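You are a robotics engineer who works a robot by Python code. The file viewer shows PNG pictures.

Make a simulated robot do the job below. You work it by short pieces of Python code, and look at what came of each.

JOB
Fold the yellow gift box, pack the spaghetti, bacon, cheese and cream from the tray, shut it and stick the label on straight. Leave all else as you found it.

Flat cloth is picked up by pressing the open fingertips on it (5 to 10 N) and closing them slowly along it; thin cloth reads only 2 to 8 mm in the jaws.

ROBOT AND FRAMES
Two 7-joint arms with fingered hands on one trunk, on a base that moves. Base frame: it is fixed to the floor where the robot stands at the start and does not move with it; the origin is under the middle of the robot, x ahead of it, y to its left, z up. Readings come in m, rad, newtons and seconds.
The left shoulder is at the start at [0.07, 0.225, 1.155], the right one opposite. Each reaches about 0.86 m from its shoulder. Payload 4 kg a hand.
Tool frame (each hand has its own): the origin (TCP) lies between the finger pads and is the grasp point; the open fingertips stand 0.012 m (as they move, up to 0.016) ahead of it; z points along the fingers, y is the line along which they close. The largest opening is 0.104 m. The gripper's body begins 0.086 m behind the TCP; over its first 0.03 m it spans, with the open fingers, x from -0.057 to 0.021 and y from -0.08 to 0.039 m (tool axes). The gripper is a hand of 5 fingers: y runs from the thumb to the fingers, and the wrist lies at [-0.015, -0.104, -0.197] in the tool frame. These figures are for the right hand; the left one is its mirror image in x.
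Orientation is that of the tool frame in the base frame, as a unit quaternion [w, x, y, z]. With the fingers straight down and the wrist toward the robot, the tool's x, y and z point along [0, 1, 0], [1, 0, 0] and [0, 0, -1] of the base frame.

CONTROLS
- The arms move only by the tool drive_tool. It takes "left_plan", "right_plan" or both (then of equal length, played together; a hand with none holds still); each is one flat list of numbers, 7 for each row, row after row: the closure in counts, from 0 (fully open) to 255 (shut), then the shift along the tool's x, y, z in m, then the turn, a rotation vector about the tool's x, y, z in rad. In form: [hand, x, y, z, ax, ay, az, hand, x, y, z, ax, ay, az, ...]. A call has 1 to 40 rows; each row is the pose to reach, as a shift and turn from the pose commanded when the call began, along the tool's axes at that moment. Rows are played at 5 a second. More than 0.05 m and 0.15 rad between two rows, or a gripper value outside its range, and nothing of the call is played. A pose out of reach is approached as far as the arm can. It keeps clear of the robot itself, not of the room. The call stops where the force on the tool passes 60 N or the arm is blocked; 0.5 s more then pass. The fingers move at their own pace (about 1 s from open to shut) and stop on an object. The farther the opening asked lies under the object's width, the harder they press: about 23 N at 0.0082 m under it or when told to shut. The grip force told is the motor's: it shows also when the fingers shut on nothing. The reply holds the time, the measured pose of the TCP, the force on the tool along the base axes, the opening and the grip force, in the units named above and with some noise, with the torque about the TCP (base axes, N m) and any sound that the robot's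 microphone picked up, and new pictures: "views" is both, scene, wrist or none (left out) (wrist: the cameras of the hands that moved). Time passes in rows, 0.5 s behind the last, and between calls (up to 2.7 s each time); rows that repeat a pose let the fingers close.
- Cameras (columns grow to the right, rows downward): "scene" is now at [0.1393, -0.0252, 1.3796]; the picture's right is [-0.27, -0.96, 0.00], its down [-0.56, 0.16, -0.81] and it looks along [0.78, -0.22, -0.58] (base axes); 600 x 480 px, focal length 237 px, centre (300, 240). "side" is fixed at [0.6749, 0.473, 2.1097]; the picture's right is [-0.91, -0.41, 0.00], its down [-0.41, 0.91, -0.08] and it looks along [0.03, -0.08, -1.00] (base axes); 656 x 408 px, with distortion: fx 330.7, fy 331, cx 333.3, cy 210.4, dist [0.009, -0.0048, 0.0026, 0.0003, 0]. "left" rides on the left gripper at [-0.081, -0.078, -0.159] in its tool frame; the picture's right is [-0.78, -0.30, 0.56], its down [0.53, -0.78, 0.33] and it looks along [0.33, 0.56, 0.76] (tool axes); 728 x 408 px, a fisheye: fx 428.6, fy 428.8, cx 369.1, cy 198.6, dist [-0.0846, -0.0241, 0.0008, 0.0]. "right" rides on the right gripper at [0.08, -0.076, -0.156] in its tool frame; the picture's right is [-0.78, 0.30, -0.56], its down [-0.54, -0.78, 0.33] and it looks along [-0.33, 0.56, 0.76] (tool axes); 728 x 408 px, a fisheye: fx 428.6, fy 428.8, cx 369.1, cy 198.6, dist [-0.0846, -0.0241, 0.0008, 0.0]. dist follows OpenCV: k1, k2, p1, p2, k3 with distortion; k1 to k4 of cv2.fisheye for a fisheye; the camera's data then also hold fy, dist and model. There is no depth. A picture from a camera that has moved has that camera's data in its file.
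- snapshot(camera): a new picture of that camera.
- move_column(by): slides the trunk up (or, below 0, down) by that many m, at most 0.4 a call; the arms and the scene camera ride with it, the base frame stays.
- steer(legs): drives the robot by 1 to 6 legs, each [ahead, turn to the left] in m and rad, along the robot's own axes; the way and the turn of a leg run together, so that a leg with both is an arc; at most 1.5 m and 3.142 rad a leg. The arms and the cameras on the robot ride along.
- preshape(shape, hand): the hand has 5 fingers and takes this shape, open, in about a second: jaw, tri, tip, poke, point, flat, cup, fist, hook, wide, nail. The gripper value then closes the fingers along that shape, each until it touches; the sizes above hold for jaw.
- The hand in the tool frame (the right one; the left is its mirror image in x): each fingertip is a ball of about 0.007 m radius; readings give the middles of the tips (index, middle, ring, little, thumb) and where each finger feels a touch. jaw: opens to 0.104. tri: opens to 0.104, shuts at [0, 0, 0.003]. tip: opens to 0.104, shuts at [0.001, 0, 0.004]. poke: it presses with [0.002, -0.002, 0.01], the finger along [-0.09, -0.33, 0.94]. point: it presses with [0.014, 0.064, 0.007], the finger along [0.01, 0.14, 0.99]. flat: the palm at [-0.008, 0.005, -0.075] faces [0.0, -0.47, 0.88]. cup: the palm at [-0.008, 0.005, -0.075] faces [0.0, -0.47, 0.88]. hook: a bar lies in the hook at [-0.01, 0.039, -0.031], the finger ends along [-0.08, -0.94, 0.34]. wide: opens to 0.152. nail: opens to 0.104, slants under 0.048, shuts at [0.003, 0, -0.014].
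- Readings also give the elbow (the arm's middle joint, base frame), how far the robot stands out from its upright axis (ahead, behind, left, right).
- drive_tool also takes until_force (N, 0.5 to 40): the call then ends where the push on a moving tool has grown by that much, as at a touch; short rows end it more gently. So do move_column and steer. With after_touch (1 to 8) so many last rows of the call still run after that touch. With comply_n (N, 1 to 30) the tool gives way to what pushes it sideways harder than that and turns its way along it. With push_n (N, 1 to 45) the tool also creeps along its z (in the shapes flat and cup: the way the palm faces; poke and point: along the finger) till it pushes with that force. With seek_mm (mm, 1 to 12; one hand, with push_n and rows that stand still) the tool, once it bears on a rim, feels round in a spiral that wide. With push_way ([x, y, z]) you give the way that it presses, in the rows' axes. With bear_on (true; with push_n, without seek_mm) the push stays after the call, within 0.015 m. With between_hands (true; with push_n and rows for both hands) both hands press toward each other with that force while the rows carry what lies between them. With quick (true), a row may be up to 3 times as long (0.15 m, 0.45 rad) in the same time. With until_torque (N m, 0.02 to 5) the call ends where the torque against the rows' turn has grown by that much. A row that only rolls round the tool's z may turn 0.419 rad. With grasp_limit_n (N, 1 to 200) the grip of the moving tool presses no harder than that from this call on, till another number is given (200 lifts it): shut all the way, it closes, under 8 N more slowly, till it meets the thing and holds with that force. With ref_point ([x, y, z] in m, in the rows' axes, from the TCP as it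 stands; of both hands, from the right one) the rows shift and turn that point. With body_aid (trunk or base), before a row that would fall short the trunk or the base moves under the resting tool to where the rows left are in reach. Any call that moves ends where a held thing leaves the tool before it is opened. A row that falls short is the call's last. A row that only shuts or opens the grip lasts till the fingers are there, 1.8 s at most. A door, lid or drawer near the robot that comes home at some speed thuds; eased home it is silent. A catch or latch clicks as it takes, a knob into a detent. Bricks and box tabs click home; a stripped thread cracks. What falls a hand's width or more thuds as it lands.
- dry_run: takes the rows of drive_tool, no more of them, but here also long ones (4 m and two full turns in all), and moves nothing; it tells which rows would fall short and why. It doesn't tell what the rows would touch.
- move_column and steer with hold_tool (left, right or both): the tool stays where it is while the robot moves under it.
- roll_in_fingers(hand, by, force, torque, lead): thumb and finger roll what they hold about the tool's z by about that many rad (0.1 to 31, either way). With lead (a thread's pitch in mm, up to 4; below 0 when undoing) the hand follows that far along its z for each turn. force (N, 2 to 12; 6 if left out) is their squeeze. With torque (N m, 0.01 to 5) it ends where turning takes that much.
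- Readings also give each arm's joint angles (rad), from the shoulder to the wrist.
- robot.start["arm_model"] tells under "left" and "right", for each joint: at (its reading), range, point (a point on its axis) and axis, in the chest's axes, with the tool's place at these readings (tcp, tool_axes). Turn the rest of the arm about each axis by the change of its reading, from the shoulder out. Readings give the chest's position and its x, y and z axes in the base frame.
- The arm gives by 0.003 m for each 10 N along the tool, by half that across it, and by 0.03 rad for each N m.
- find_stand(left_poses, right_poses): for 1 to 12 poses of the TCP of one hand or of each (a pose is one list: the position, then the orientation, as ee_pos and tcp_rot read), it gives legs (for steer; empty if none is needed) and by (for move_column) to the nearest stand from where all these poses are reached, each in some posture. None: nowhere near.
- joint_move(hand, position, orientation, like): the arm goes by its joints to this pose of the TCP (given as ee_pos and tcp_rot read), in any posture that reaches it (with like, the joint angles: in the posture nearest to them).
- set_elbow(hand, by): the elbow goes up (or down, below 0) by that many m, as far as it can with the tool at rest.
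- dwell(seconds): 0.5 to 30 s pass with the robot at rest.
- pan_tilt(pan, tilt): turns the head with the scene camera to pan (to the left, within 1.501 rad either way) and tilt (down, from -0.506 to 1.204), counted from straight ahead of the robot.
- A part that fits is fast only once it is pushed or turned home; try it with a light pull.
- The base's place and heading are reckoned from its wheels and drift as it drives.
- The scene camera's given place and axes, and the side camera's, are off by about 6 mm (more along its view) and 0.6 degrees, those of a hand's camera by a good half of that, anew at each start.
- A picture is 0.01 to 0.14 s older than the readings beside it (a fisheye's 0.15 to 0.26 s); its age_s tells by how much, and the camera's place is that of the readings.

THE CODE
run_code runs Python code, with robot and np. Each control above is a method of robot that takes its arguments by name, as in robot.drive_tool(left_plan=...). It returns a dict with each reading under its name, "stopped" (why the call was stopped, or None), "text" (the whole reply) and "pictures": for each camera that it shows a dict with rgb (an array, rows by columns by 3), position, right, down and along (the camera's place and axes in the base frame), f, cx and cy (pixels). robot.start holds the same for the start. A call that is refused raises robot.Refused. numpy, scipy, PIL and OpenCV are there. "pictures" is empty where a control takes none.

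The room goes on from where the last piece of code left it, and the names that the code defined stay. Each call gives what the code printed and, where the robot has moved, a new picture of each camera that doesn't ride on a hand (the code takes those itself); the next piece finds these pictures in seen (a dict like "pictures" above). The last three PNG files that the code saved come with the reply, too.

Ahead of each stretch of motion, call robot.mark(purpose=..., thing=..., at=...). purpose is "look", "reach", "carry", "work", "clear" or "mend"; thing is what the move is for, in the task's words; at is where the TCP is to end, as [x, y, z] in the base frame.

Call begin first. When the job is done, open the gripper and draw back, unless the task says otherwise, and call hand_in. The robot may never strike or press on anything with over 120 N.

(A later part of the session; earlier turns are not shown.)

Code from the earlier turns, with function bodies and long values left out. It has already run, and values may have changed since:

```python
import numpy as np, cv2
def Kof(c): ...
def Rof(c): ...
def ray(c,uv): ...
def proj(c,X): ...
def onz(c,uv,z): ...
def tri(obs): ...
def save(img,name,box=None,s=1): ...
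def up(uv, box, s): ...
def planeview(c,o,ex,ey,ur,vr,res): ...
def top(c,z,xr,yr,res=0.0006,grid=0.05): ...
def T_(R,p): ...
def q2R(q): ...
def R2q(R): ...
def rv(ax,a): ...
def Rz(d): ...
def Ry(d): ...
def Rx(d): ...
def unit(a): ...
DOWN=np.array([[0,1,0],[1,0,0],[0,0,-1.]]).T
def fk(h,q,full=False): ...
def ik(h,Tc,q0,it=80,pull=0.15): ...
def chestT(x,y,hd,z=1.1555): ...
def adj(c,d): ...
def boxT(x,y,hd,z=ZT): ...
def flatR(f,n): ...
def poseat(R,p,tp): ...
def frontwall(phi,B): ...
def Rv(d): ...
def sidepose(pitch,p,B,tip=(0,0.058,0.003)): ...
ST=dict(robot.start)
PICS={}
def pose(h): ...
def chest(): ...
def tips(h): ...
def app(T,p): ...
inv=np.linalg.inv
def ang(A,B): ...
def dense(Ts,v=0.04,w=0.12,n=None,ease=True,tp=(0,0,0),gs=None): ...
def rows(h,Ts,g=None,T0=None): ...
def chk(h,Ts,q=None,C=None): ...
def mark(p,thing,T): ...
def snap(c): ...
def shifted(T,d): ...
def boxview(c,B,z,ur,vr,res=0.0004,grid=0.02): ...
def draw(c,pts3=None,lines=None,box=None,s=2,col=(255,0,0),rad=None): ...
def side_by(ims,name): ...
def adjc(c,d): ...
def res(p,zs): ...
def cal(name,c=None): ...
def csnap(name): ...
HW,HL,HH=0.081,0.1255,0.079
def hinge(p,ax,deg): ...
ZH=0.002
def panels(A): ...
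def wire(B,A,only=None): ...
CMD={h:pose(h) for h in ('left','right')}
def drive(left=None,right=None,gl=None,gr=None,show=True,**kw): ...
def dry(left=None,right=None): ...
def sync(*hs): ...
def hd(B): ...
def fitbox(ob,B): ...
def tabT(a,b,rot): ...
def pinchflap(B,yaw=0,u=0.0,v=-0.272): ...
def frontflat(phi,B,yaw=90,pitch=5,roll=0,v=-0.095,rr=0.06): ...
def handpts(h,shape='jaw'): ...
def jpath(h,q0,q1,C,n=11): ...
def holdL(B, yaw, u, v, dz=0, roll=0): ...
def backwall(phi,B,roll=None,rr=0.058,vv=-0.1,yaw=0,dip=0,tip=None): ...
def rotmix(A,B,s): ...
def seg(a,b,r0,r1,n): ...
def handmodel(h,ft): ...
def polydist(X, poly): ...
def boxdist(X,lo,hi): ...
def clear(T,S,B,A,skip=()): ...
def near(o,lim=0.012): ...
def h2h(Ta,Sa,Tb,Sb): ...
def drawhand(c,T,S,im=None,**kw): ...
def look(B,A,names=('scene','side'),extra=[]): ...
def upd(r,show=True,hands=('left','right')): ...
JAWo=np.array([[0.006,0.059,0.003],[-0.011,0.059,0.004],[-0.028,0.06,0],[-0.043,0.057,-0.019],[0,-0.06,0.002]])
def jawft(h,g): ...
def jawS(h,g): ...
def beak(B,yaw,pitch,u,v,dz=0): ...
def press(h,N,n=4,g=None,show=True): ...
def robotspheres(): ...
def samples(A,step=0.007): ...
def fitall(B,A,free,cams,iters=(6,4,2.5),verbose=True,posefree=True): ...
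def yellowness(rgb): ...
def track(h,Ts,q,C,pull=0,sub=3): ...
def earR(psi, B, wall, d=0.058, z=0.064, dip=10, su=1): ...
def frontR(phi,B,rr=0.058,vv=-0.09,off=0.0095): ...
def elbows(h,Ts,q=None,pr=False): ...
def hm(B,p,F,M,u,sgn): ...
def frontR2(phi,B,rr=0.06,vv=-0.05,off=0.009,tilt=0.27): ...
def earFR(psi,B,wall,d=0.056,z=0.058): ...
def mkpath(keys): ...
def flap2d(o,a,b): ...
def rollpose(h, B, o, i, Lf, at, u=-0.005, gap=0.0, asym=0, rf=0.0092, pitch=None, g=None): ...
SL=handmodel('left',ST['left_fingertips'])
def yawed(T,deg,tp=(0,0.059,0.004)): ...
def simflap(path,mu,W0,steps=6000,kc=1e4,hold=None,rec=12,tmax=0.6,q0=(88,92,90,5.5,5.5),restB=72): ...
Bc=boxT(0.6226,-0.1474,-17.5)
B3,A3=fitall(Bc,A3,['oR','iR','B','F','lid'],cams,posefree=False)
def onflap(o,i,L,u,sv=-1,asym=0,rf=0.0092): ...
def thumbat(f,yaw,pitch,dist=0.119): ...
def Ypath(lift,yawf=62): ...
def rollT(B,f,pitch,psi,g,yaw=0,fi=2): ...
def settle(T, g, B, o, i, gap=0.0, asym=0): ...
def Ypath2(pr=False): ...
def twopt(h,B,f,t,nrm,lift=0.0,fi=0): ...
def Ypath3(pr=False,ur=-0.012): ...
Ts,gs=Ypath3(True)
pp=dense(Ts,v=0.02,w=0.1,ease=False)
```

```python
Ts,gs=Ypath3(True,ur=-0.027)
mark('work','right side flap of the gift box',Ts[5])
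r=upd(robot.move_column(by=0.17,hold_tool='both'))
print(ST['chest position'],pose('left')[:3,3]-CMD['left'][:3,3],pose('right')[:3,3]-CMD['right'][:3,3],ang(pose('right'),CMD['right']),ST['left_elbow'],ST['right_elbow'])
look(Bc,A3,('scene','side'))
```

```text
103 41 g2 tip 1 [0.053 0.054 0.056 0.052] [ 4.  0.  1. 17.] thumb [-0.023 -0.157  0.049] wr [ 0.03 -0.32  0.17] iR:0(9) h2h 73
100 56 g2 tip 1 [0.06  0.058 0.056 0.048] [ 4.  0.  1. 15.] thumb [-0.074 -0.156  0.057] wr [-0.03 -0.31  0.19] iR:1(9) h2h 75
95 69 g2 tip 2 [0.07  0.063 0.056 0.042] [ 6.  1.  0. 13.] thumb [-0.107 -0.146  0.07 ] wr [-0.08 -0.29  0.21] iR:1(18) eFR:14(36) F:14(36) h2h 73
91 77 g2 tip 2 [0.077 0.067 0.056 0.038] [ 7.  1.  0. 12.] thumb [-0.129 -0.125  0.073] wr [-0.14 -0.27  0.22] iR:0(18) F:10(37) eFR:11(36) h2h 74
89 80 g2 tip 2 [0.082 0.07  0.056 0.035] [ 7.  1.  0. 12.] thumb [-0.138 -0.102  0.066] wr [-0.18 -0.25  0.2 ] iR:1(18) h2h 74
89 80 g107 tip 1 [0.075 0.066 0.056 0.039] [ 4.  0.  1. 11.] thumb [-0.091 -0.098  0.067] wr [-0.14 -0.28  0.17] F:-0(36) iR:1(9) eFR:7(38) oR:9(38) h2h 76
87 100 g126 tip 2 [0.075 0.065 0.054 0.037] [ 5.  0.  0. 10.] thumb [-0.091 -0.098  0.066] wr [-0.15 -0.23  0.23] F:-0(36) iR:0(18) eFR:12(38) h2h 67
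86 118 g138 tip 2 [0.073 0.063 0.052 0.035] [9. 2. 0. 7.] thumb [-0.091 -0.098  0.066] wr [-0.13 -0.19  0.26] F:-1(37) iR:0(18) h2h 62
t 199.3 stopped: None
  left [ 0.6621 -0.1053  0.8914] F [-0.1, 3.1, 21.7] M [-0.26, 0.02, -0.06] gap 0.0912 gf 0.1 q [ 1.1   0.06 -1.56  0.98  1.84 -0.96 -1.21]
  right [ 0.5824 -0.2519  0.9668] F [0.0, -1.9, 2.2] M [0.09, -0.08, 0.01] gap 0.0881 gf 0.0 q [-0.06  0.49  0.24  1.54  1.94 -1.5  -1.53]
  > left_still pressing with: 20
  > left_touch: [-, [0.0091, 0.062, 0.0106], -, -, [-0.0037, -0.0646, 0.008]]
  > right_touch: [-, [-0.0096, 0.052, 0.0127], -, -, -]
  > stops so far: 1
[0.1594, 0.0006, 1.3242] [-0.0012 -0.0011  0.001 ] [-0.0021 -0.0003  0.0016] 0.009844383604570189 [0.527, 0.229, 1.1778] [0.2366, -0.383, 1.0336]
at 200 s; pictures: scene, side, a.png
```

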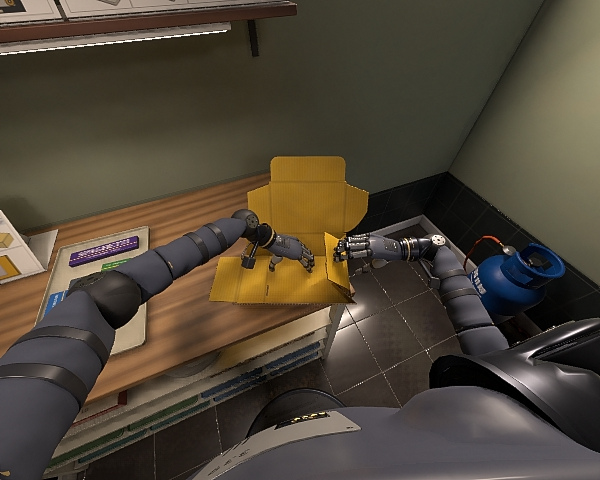

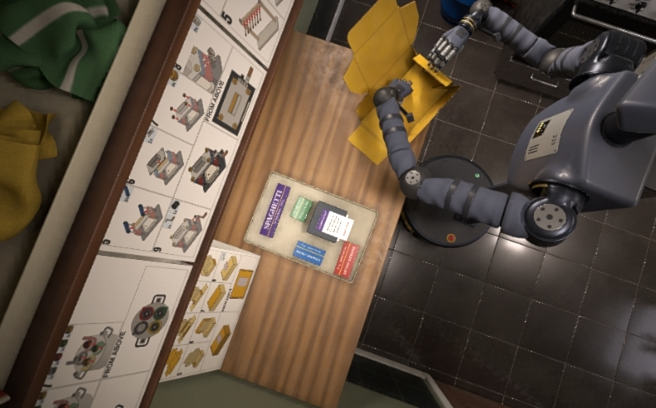

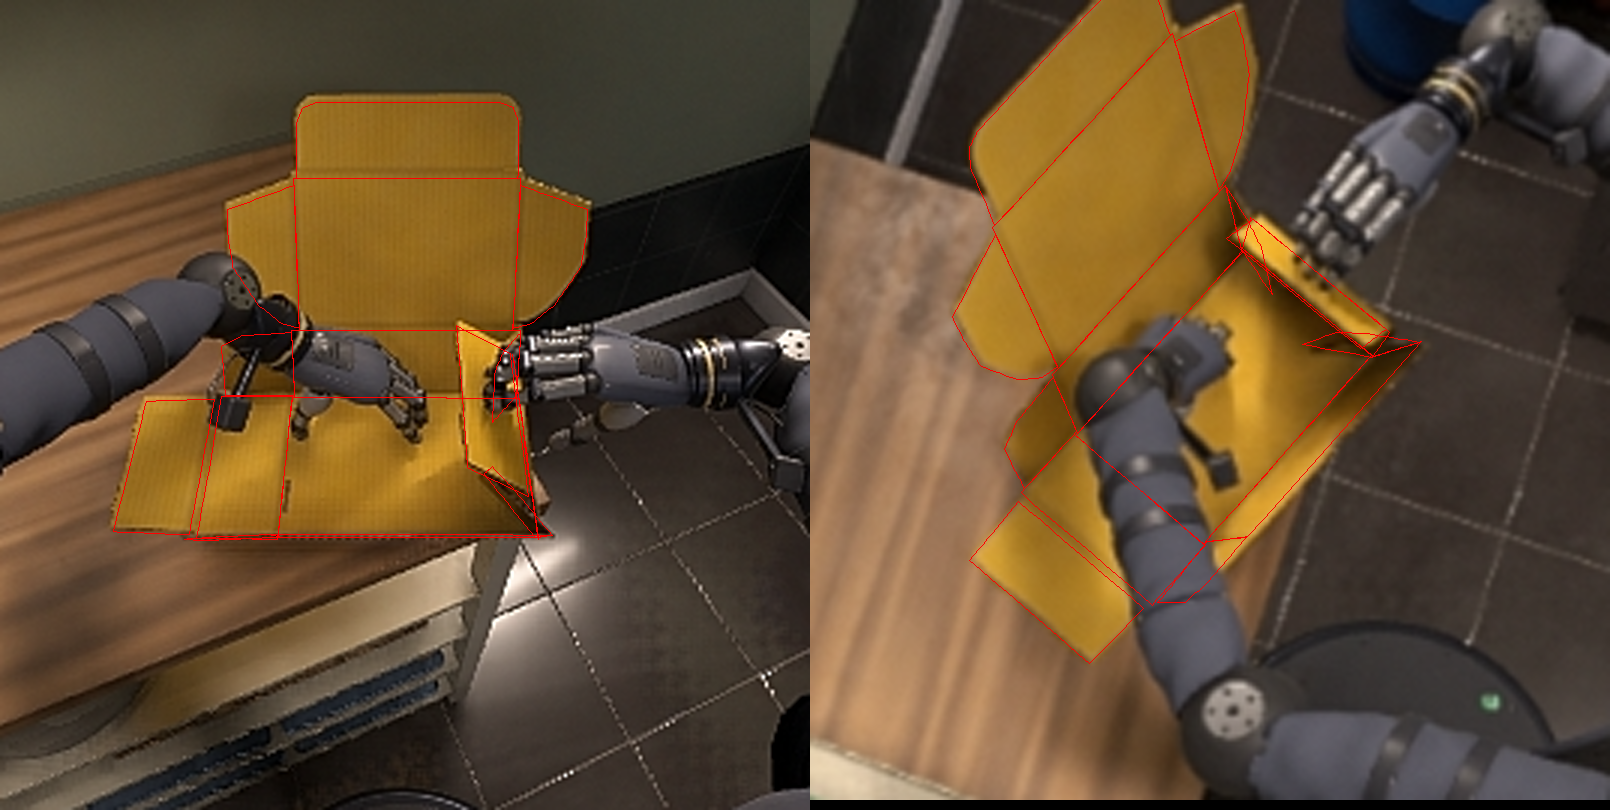

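```python
Ts[0]=CMD['right']
p5,g5=dense(Ts[:6],v=0.016,w=0.1,gs=gs[:6],tp=JAWo[2]); print(len(p5))
g5=[20]+[0]*(len(p5)-1)
dry(right=p5)
r=drive(right=p5,gr=g5)
print(app(inv(Bc),tips('right')).round(3), Bc[:3,:3].T@np.array(r['right_ft_force']))
cams=[csnap(n) for n in ('scene','side','right','left')]
B4,A4=fitall(Bc,{**A3,'oR':92,'iR':75},['oR','iR','B','F'],cams,posefree=False)
look(B4,A4,('scene','side','right','left'))
```

```text
15
dry: every row is in reach
right fingertips at the last pose, as now bent (base frame): [[0.556, -0.177, 0.985], [0.563, -0.191, 0.977], [0.568, -0.207, 0.974], [0.57, -0.228, 0.981], [0.467, -0.203, 0.94]]
t 205.1 stopped: None
  right [ 0.51   -0.1939  0.9669] F [-2.2, -0.6, 2.1] M [0.04, -0.19, -0.03] gap 0.1018 gf 0.0 q [-0.62  0.25  0.28  2.27  1.26 -0.83 -0.52]
  > left_still pressing with: 20
  > left_touch: [-, [0.0087, 0.0614, 0.0121], -, -, [-0.0026, -0.0638, 0.0082]]
  > right_touch: [-, [-0.0155, 0.0607, 0.0124], -, -, -]
  > right joints allow a turn about the tool's z of: [0.698, -4.887]
  > stops so far: 1
  err right [-0.0027 -0.0006  0.0021] 0.011
[[-0.052 -0.046  0.12 ]
 [-0.04  -0.058  0.112]
 [-0.029 -0.069  0.109]
 [-0.027 -0.092  0.115]
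 [-0.14  -0.104  0.068]] [-1.9178 -1.2338  2.1   ]
fit [  0.6248  -0.1489 -17.4738] {'oR': (104.4, 0.3), 'iR': (64.3, 2.0), 'B': (59.6, 0.2), 'F': (58.2, 0.3)} n [227, 194, 136, 50] med 0.9
at 208 s; pictures: scene, side, right.png, left.png, a.png
```

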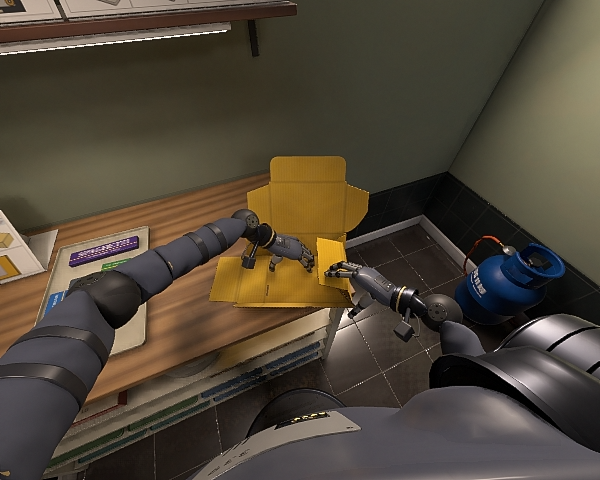

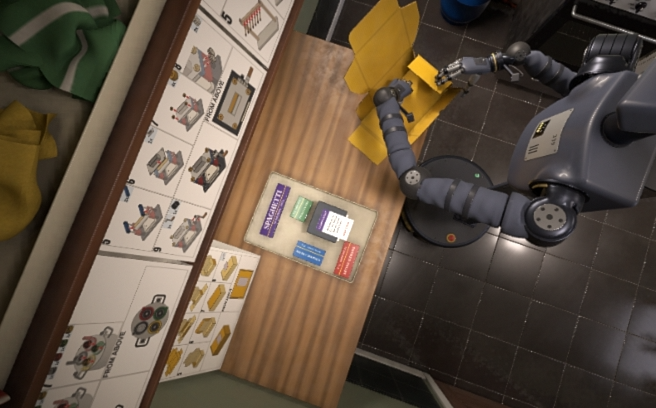

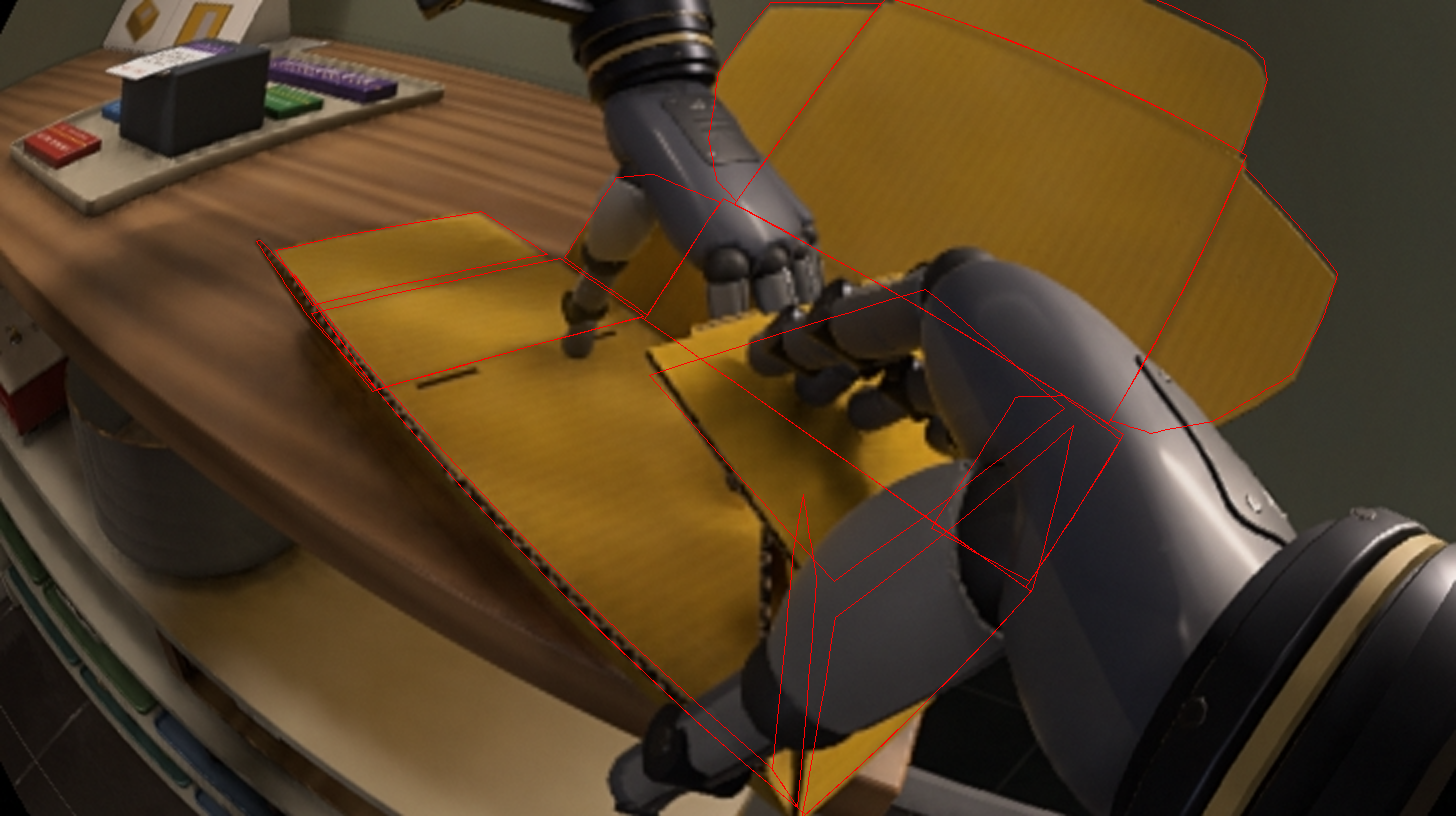

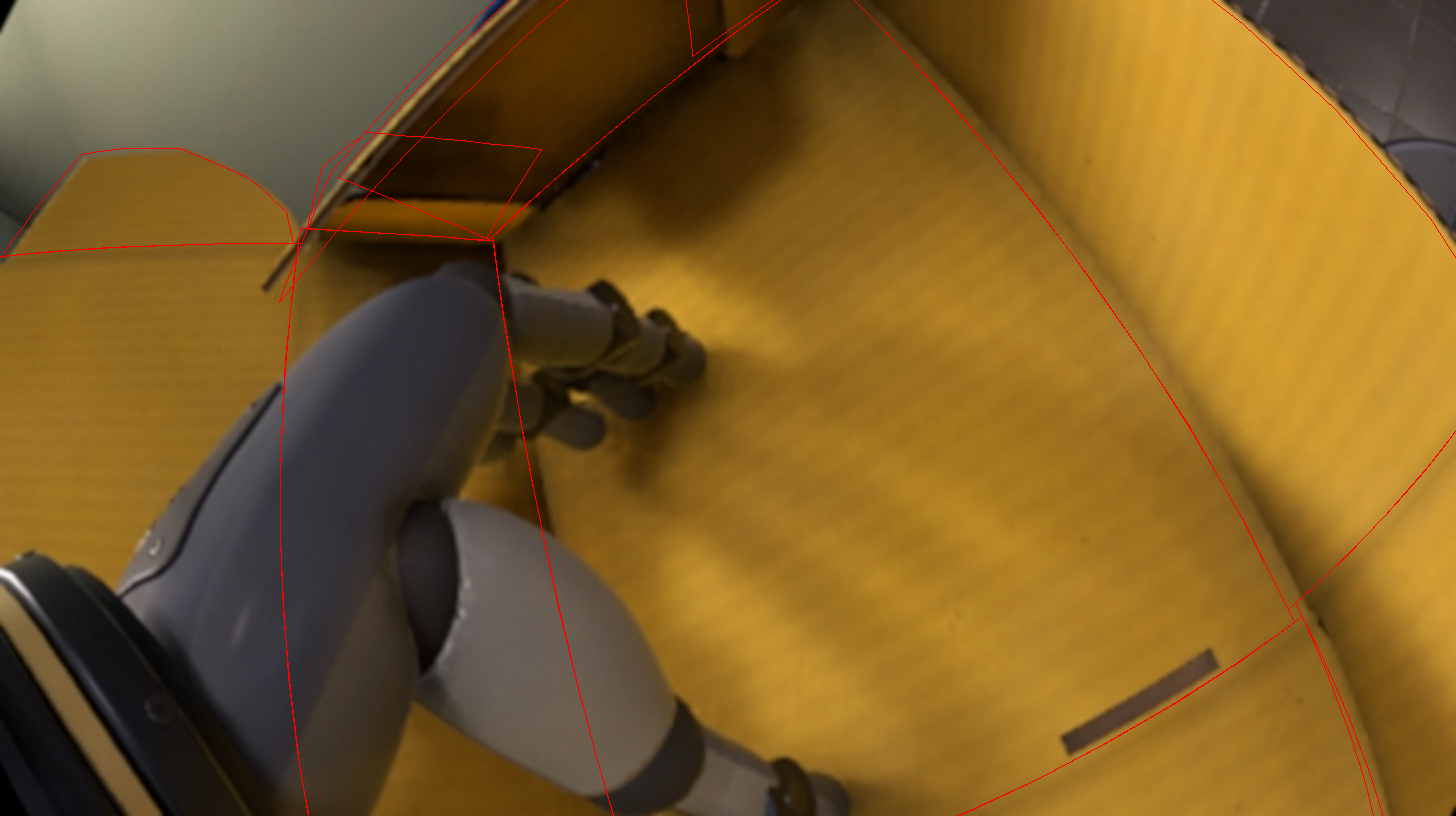

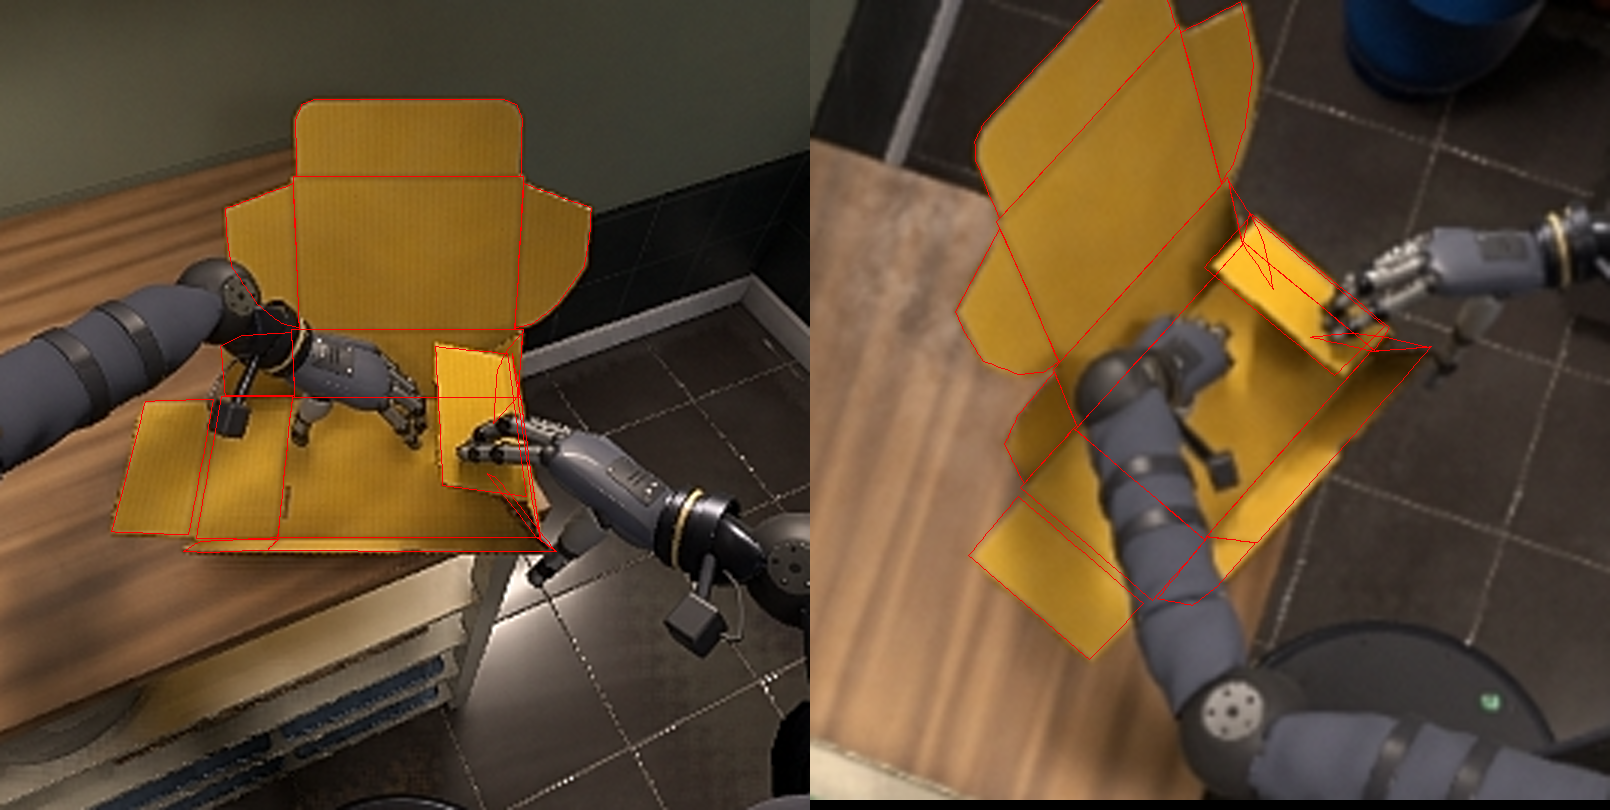

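```python
c=cal('right',PICS['right']); a=draw(c,box=(290,130,470,400),s=4)
c2=cal('left',PICS['left']); b=draw(c2,box=(100,0,400,170),s=3)
side_by([a,b],'z.png')
c3=cal('scene',PICS['scene']); c4=cal('side',PICS['side'])
side_by([draw(c3,box=(295,215,385,325),s=8),draw(c4,box=(400,35,490,125),s=8)],'z2.png')
```

```text
at 208 s; pictures: z.png, z2.png
```

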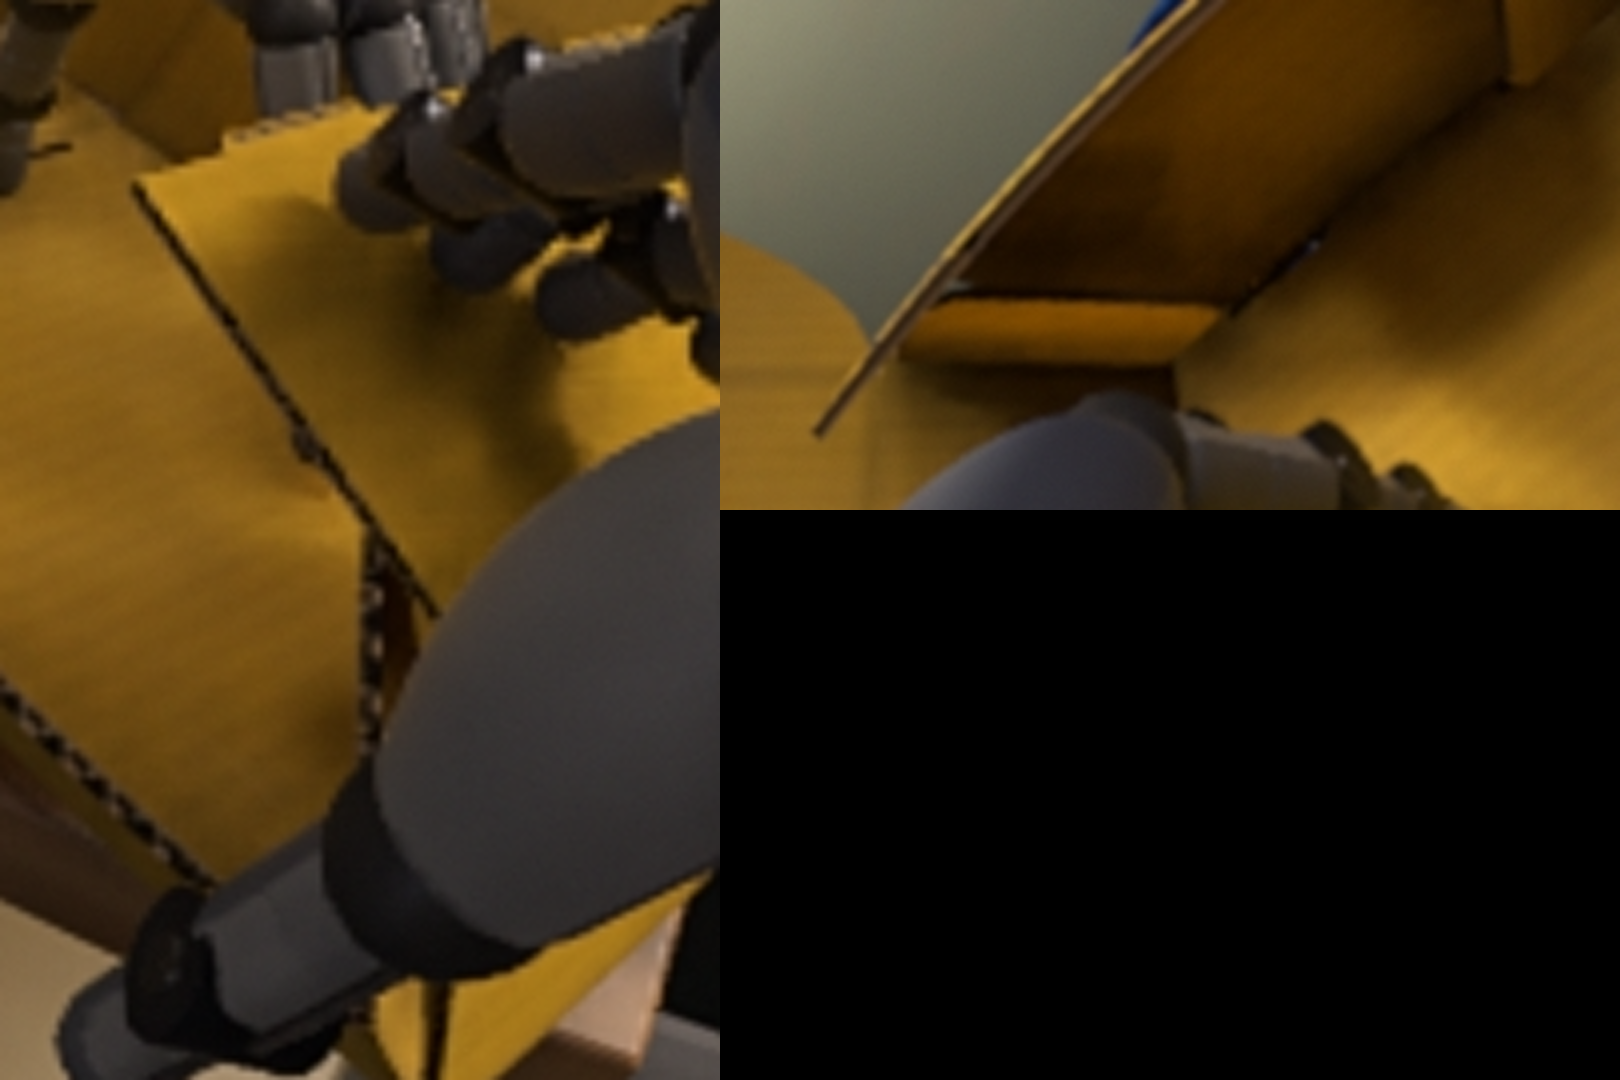

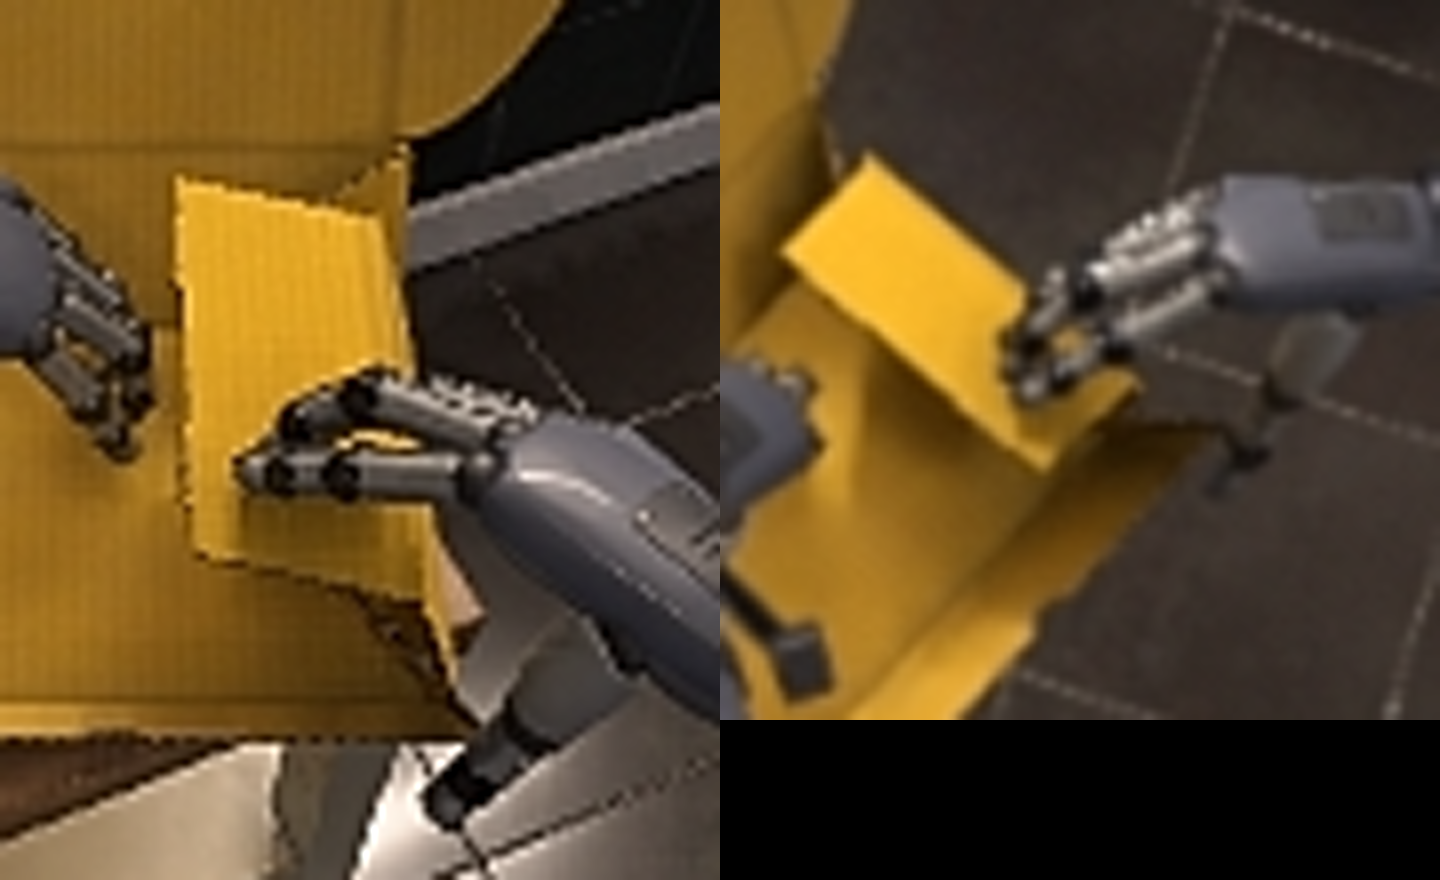

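```python
A4.update(eBR=135,eFR=135)
Ts=[CMD['right']]; gs=[0]
for o_,i_,L_,u_,t,lf,F_ in [(96,68,0.046,-0.038,[-0.139,-0.103,0.064],-2,62),(88,78,0.046,-0.038,[-0.132,-0.100,0.062],-2,66),(88,80,0.047,-0.025,[-0.110,-0.099,0.062],-2,76),(88,81,0.048,-0.012,[-0.0915,-0.098,0.064],-2,88)]:
    f,nr=onflap(o_,i_,L_,u_); T,g=twopt('right',Bc,f,t,nr,lf,fi=1); T,j,L,hh=settle(T,g,Bc,o_,i_); Ts.append(T); gs.append(g)
    A_={**A4,'oR':o_,'iR':i_,'F':F_,'eFR':105}
    print(o_,i_,'g%.0f tip'%g,j,L,hh,'f',f.round(3),'wr',app(inv(Bc)@T,[-0.015,-0.104,-0.197]).round(2),near(clear(T,jawS('right',g),Bc,A_),0.015),'h2h %.0f'%(1000*h2h(T,jawS('right',g),pose('left'),SL)))
p6,g6=dense(Ts,v=0.008,w=0.06,gs=gs,tp=JAWo[1]); print(len(p6),np.round(g6))
dry(right=p6)
for q_,e_,m_ in track('right',p6,np.array(ST['right_joint angles']),chest(),0.02)[::3]: print(q_.round(2),round(e_,4),round(m_,2),app(chest(),fk('right',q_,True)[1][3]).round(2))
```

```text
96 68 g12 tip 1 [0.06  0.046 0.031 0.011] [ 5.  0.  0. 13.] f [-0.038 -0.071  0.107] wr [-0.2  -0.25  0.19] iR:1(9) F:11(37) h2h 83
88 78 g34 tip 1 [0.06  0.046 0.03  0.01 ] [ 4.  0.  0. 12.] f [-0.038 -0.081  0.106] wr [-0.22 -0.24  0.19] iR:0(9) eFR:10(18) F:11(37) h2h 89
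88 80 g55 tip 1 [0.061 0.047 0.032 0.012] [ 4.  0.  1. 12.] f [-0.025 -0.079  0.105] wr [-0.21 -0.24  0.19] iR:0(9) F:4(37) eFR:10(38) h2h 80
88 81 g69 tip 1 [0.062 0.048 0.033 0.013] [ 4.  0.  1. 12.] f [-0.012 -0.078  0.104] wr [-0.19 -0.24  0.19] F:-0(36) iR:0(9) eFR:10(38) oR:14(38) h2h 72
11 [ 2.  7. 13. 22. 31. 40. 48. 56. 63. 67. 69.]
dry: every row is in reach
right fingertips at the last pose, as now bent (base frame): [[0.592, -0.205, 0.992], [0.598, -0.219, 0.986], [0.602, -0.236, 0.984], [0.593, -0.258, 0.99], [0.491, -0.217, 0.932]]
[-0.62  0.24  0.28  2.27  1.23 -0.82 -0.5 ] 0.0 0.25 [ 0.06 -0.31  1.05]
[-0.68  0.14  0.29  2.29  1.2  -0.72 -0.52] 0.0 0.23 [ 0.04 -0.28  1.06]
[-0.67  0.1   0.28  2.28  1.16 -0.66 -0.56] 0.0 0.23 [ 0.04 -0.26  1.06]
[-0.6   0.14  0.27  2.25  1.12 -0.69 -0.53] 0.0 0.26 [ 0.06 -0.27  1.04]
at 210 s; pictures: scene, side
```

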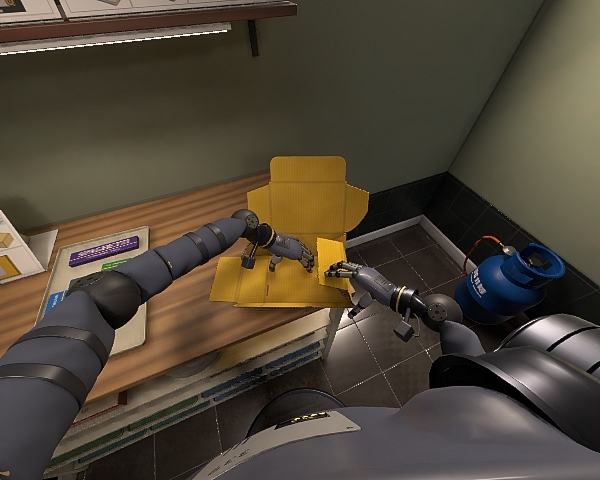

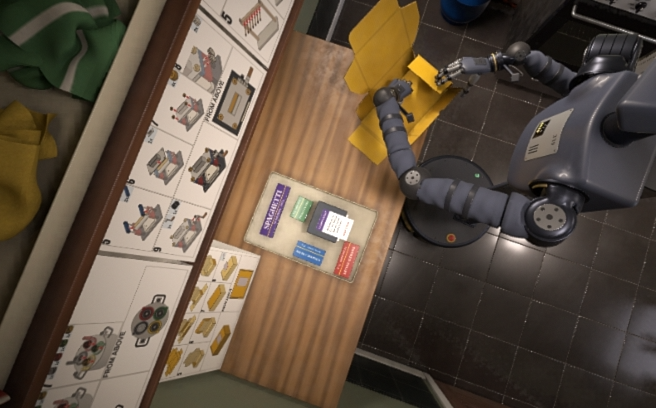

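```python
p6,g6=dense(Ts[:3],v=0.006,w=0.05,gs=gs[:3],tp=JAWo[1]); print(len(p6),np.round(g6))
g6=[0,8,16,24,34,34,34,34][:len(p6)]; g6[-1]=34
r=drive(right=p6,gr=g6)
print(app(inv(Bc),tips('right')).round(3), Bc[:3,:3].T@np.array(r['right_ft_force']))
cams=[csnap(n) for n in ('scene','side','right','left')]
B5,A5=fitall(Bc,{**A4,'oR':92,'iR':72,'F':64,'B':60,'eBR':118,'eFR':118},['oR','iR','B','F'],cams,posefree=False)
look(B5,A5,('scene','side','right','left'))
```

```text
8 [ 2.  5.  9. 13. 20. 27. 32. 34.]
t 213.9 stopped: None
  right [ 0.5093 -0.2059  0.9637] F [0.7, -0.7, 2.4] M [0.07, -0.12, -0.06] gap 0.091 gf 0.1 q [-0.75  0.22  0.22  2.3   1.15 -0.52 -0.46]
  > left_still pressing with: 20
  > left_touch: [-, [0.0088, 0.0618, 0.011], -, -, [-0.005, -0.0644, 0.0077]]
  > right_touch: [-, [-0.0071, 0.0546, 0.0115], -, -, -]
  > right joints allow a turn about the tool's z of: [0.349, -4.712]
  > stops so far: 1
  err right [-0.0022 -0.0003  0.0012] 0.005
[[-0.048 -0.07   0.116]
 [-0.039 -0.082  0.111]
 [-0.033 -0.098  0.106]
 [-0.031 -0.119  0.112]
 [-0.134 -0.102  0.064]] [ 0.8781 -0.4571  2.4   ]
fit [  0.6221  -0.1475 -17.4978] {'oR': (102.7, 0.3), 'iR': (51.9, 0.4), 'B': (57.4, 0.1), 'F': (60.5, 0.2)} n [218, 204, 90, 46] med 0.82
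at 216 s; pictures: scene, side, right.png, left.png, a.png
```

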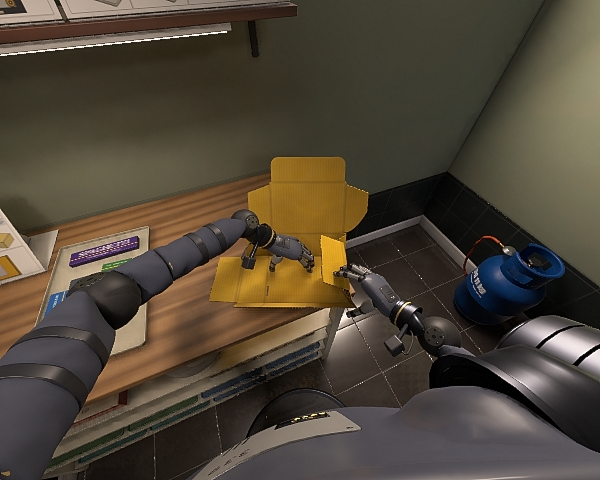

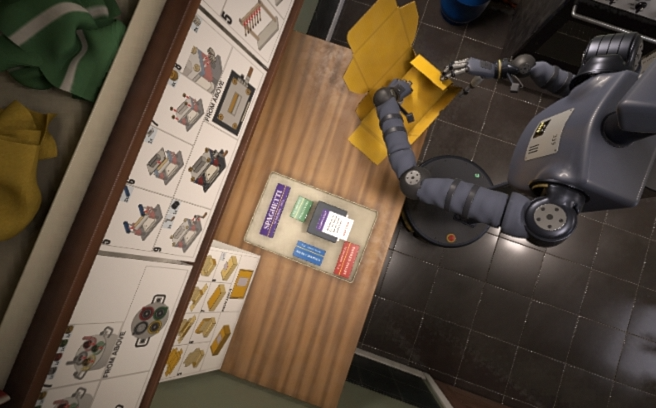

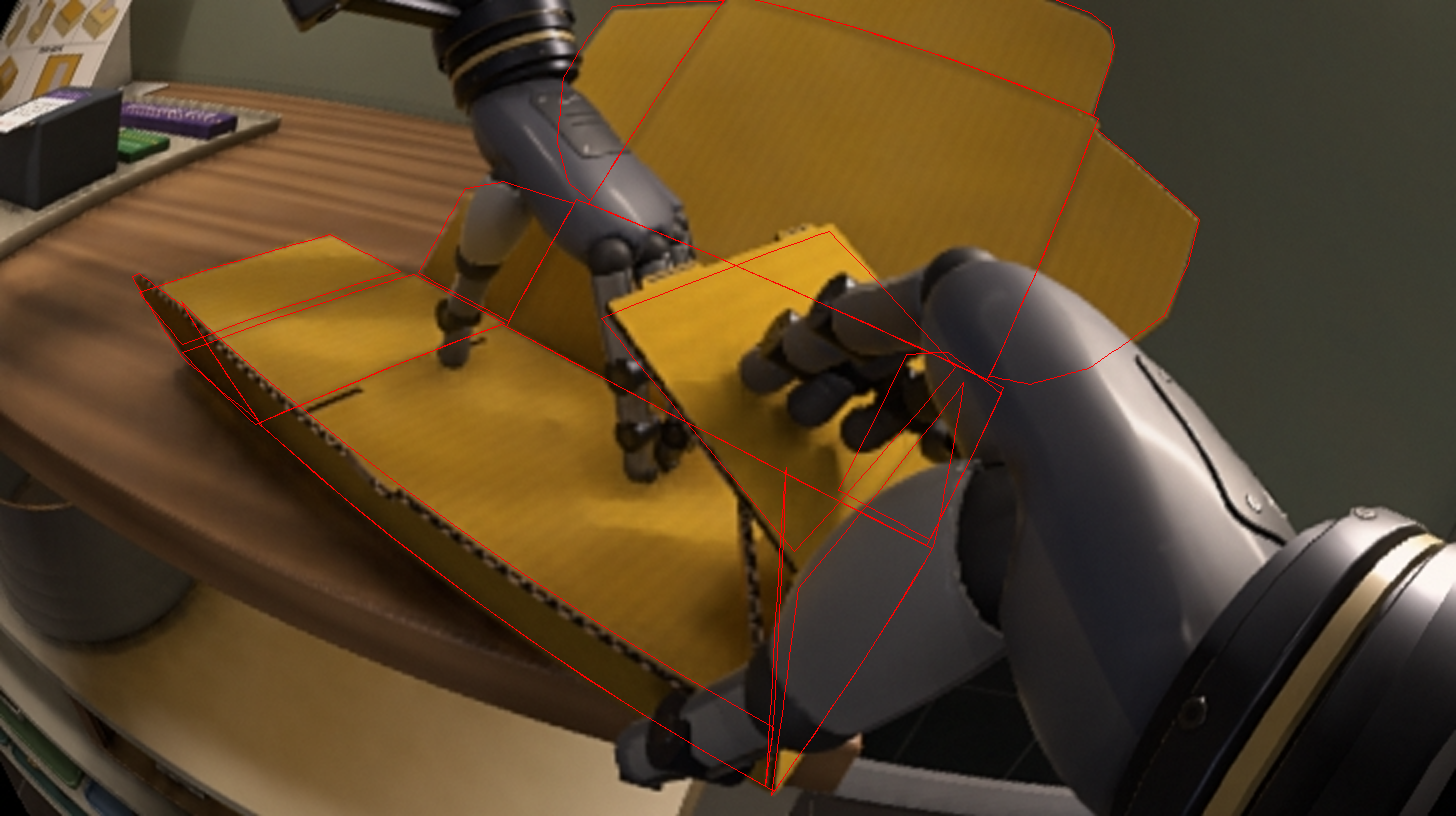

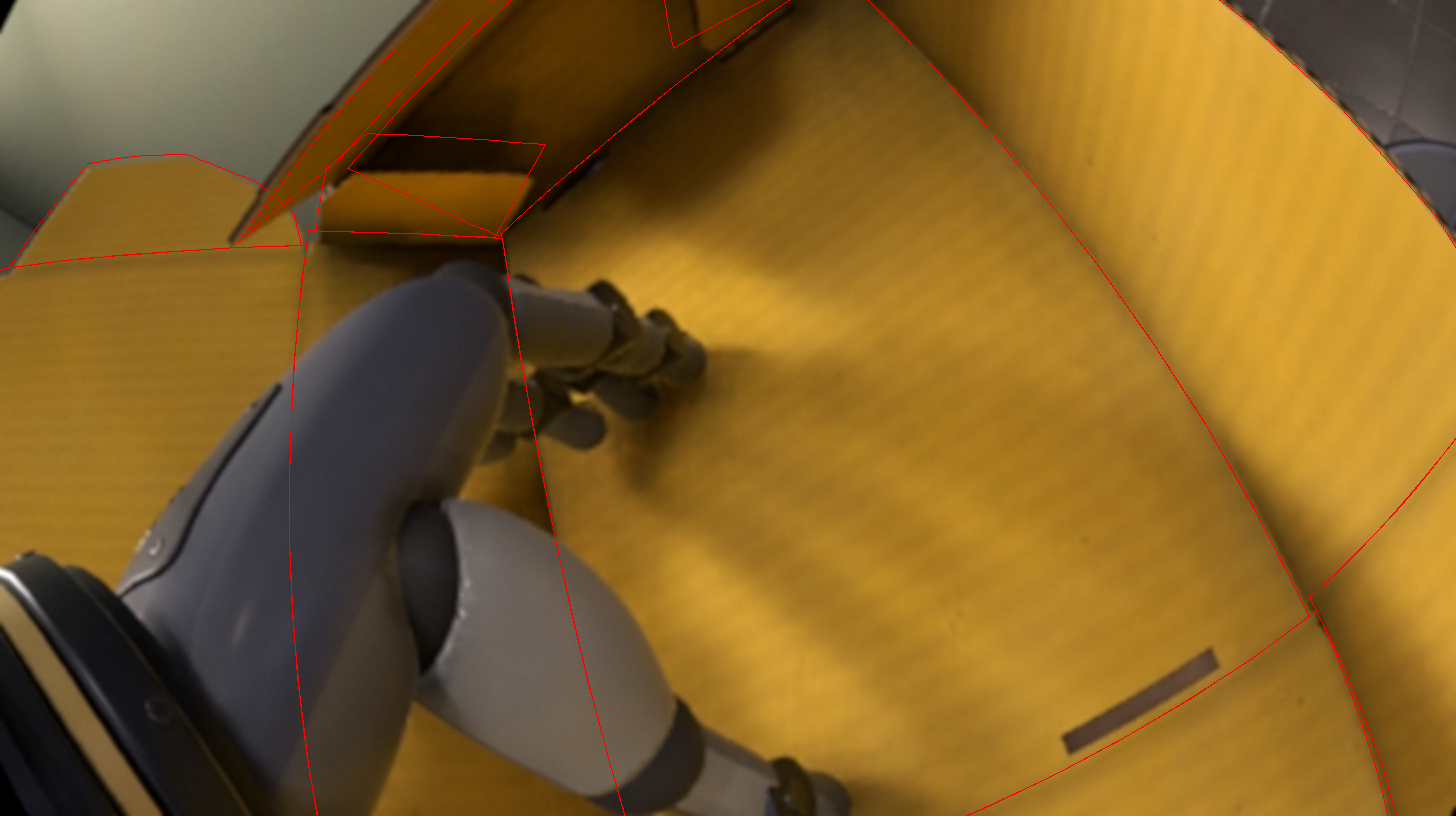

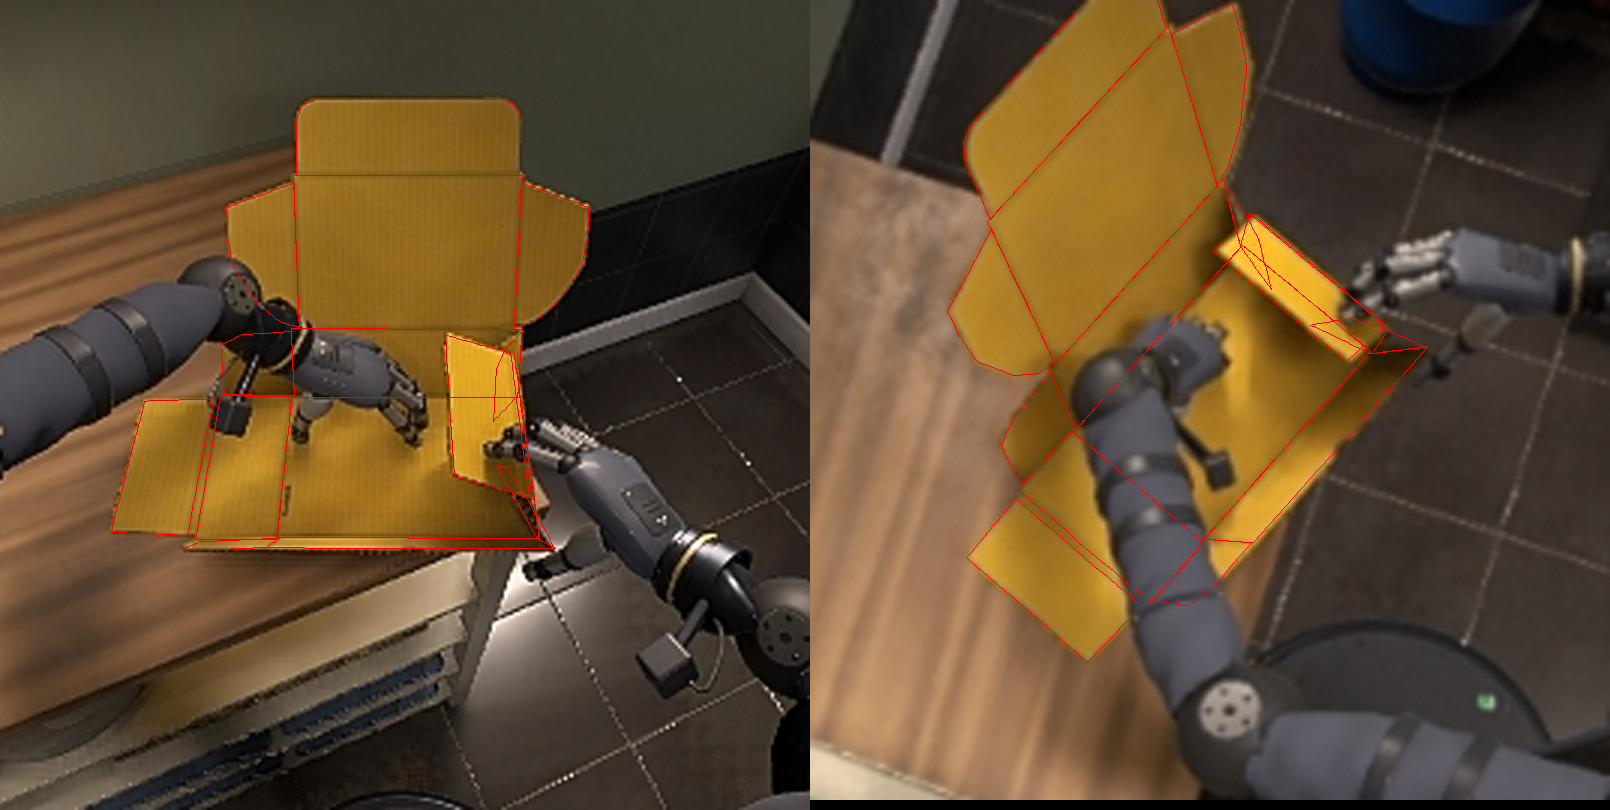

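```python
Ts=[CMD['right']]; gs=[34]
for f,t,o_,i_,F_ in [([-0.025,-0.080,0.1105],[-0.112,-0.100,0.062],98,60,74),([-0.012,-0.078,0.109],[-0.0915,-0.098,0.064],91,72,88)]:
    _,nr=onflap(o_,i_,0.045,0); T,g=twopt('right',Bc,f,t,nr,2,fi=1); Ts.append(T); gs.append(g)
    print(g,settle(T,g,Bc,o_,i_)[1:],near(clear(T,jawS('right',g),Bc,{**A5,'oR':o_,'iR':i_,'F':F_,'eFR':100}),0.015))
p7,g7=dense(Ts,v=0.005,w=0.04,gs=gs,tp=JAWo[1],ease=False); print(len(p7),np.round(g7))
g7=[34+ (round((g-34)/9)*9) for g in g7]; g7[-1]=g7[-2]; print(g7)
mark('work','front wall of the gift box',p7[-1])
r=drive(right=p7,gr=g7,until_force=9)
print(app(inv(Bc),tips('right')).round(3), Bc[:3,:3].T@np.array(r['right_ft_force']))
cams=[csnap(n) for n in ('scene','side','right','left')]
B6,A6=fitall(Bc,{**A5,'oR':92,'iR':70,'F':87,'eBR':115,'eFR':95},['oR','iR','B','F'],cams,posefree=False)
look(B6,A6,('scene','side','right','left'))
```

```text
44.18423213736152 (np.int64(1), array([0.051, 0.037, 0.022, 0.003]), array([ 3.,  0.,  2., 15.])) F:3(38) iR:3(9) eFR:8(38)
64.11686693150553 (np.int64(1), array([0.06 , 0.046, 0.031, 0.012]), array([ 3.,  0.,  2., 14.])) F:-0(36) iR:1(9) eFR:9(38) oR:10(38)
7 [37. 40. 43. 47. 53. 58. 64.]
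[34, 43, 43, 43, 52, 61, 61]
t 218.5 stopped: stopped in row 7 (right hand): the force on the tool changed by as much as was asked; the commanded pose now lies on the row's line, as far along as the tool got
  right [ 0.5342 -0.2143  0.9644] F [-2.7, -0.8, 1.2] M [0.01, -0.09, -0.16] gap 0.078 gf 3.2 q [-0.69  0.35  0.19  2.21  1.39 -0.44 -0.63]
  > left_still pressing with: 20
  > left_touch: [-, [0.0092, 0.0619, 0.0107], -, -, [-0.0045, -0.0632, 0.008]]
  > right_touch: [[0.0059, 0.0425, 0.0101], [-0.0132, 0.0479, 0.0119], -, -, [-0.001, -0.0415, 0.0035]]
  > right joints allow a turn about the tool's z of: [0.524, -5.061]
  > stops so far: 1
  > stopped in row 7 (right hand): the force on the tool changed by as much as was asked; the commanded pose now lies on the row's line, as far along as the tool got
[[-0.03  -0.071  0.117]
 [-0.02  -0.083  0.11 ]
 [-0.017 -0.1    0.103]
 [-0.014 -0.117  0.106]
 [-0.1   -0.1    0.066]] [-2.3345 -1.5749  1.2   ]
fit [  0.623   -0.1475 -17.026 ] {'oR': (99.4, 0.3), 'iR': (57.2, 0.5), 'B': (56.0, 0.1), 'F': (76.7, 0.4)} n [164, 186, 127, 52] med 0.75
at 222 s; pictures: scene, side, right.png, left.png, a.png
```

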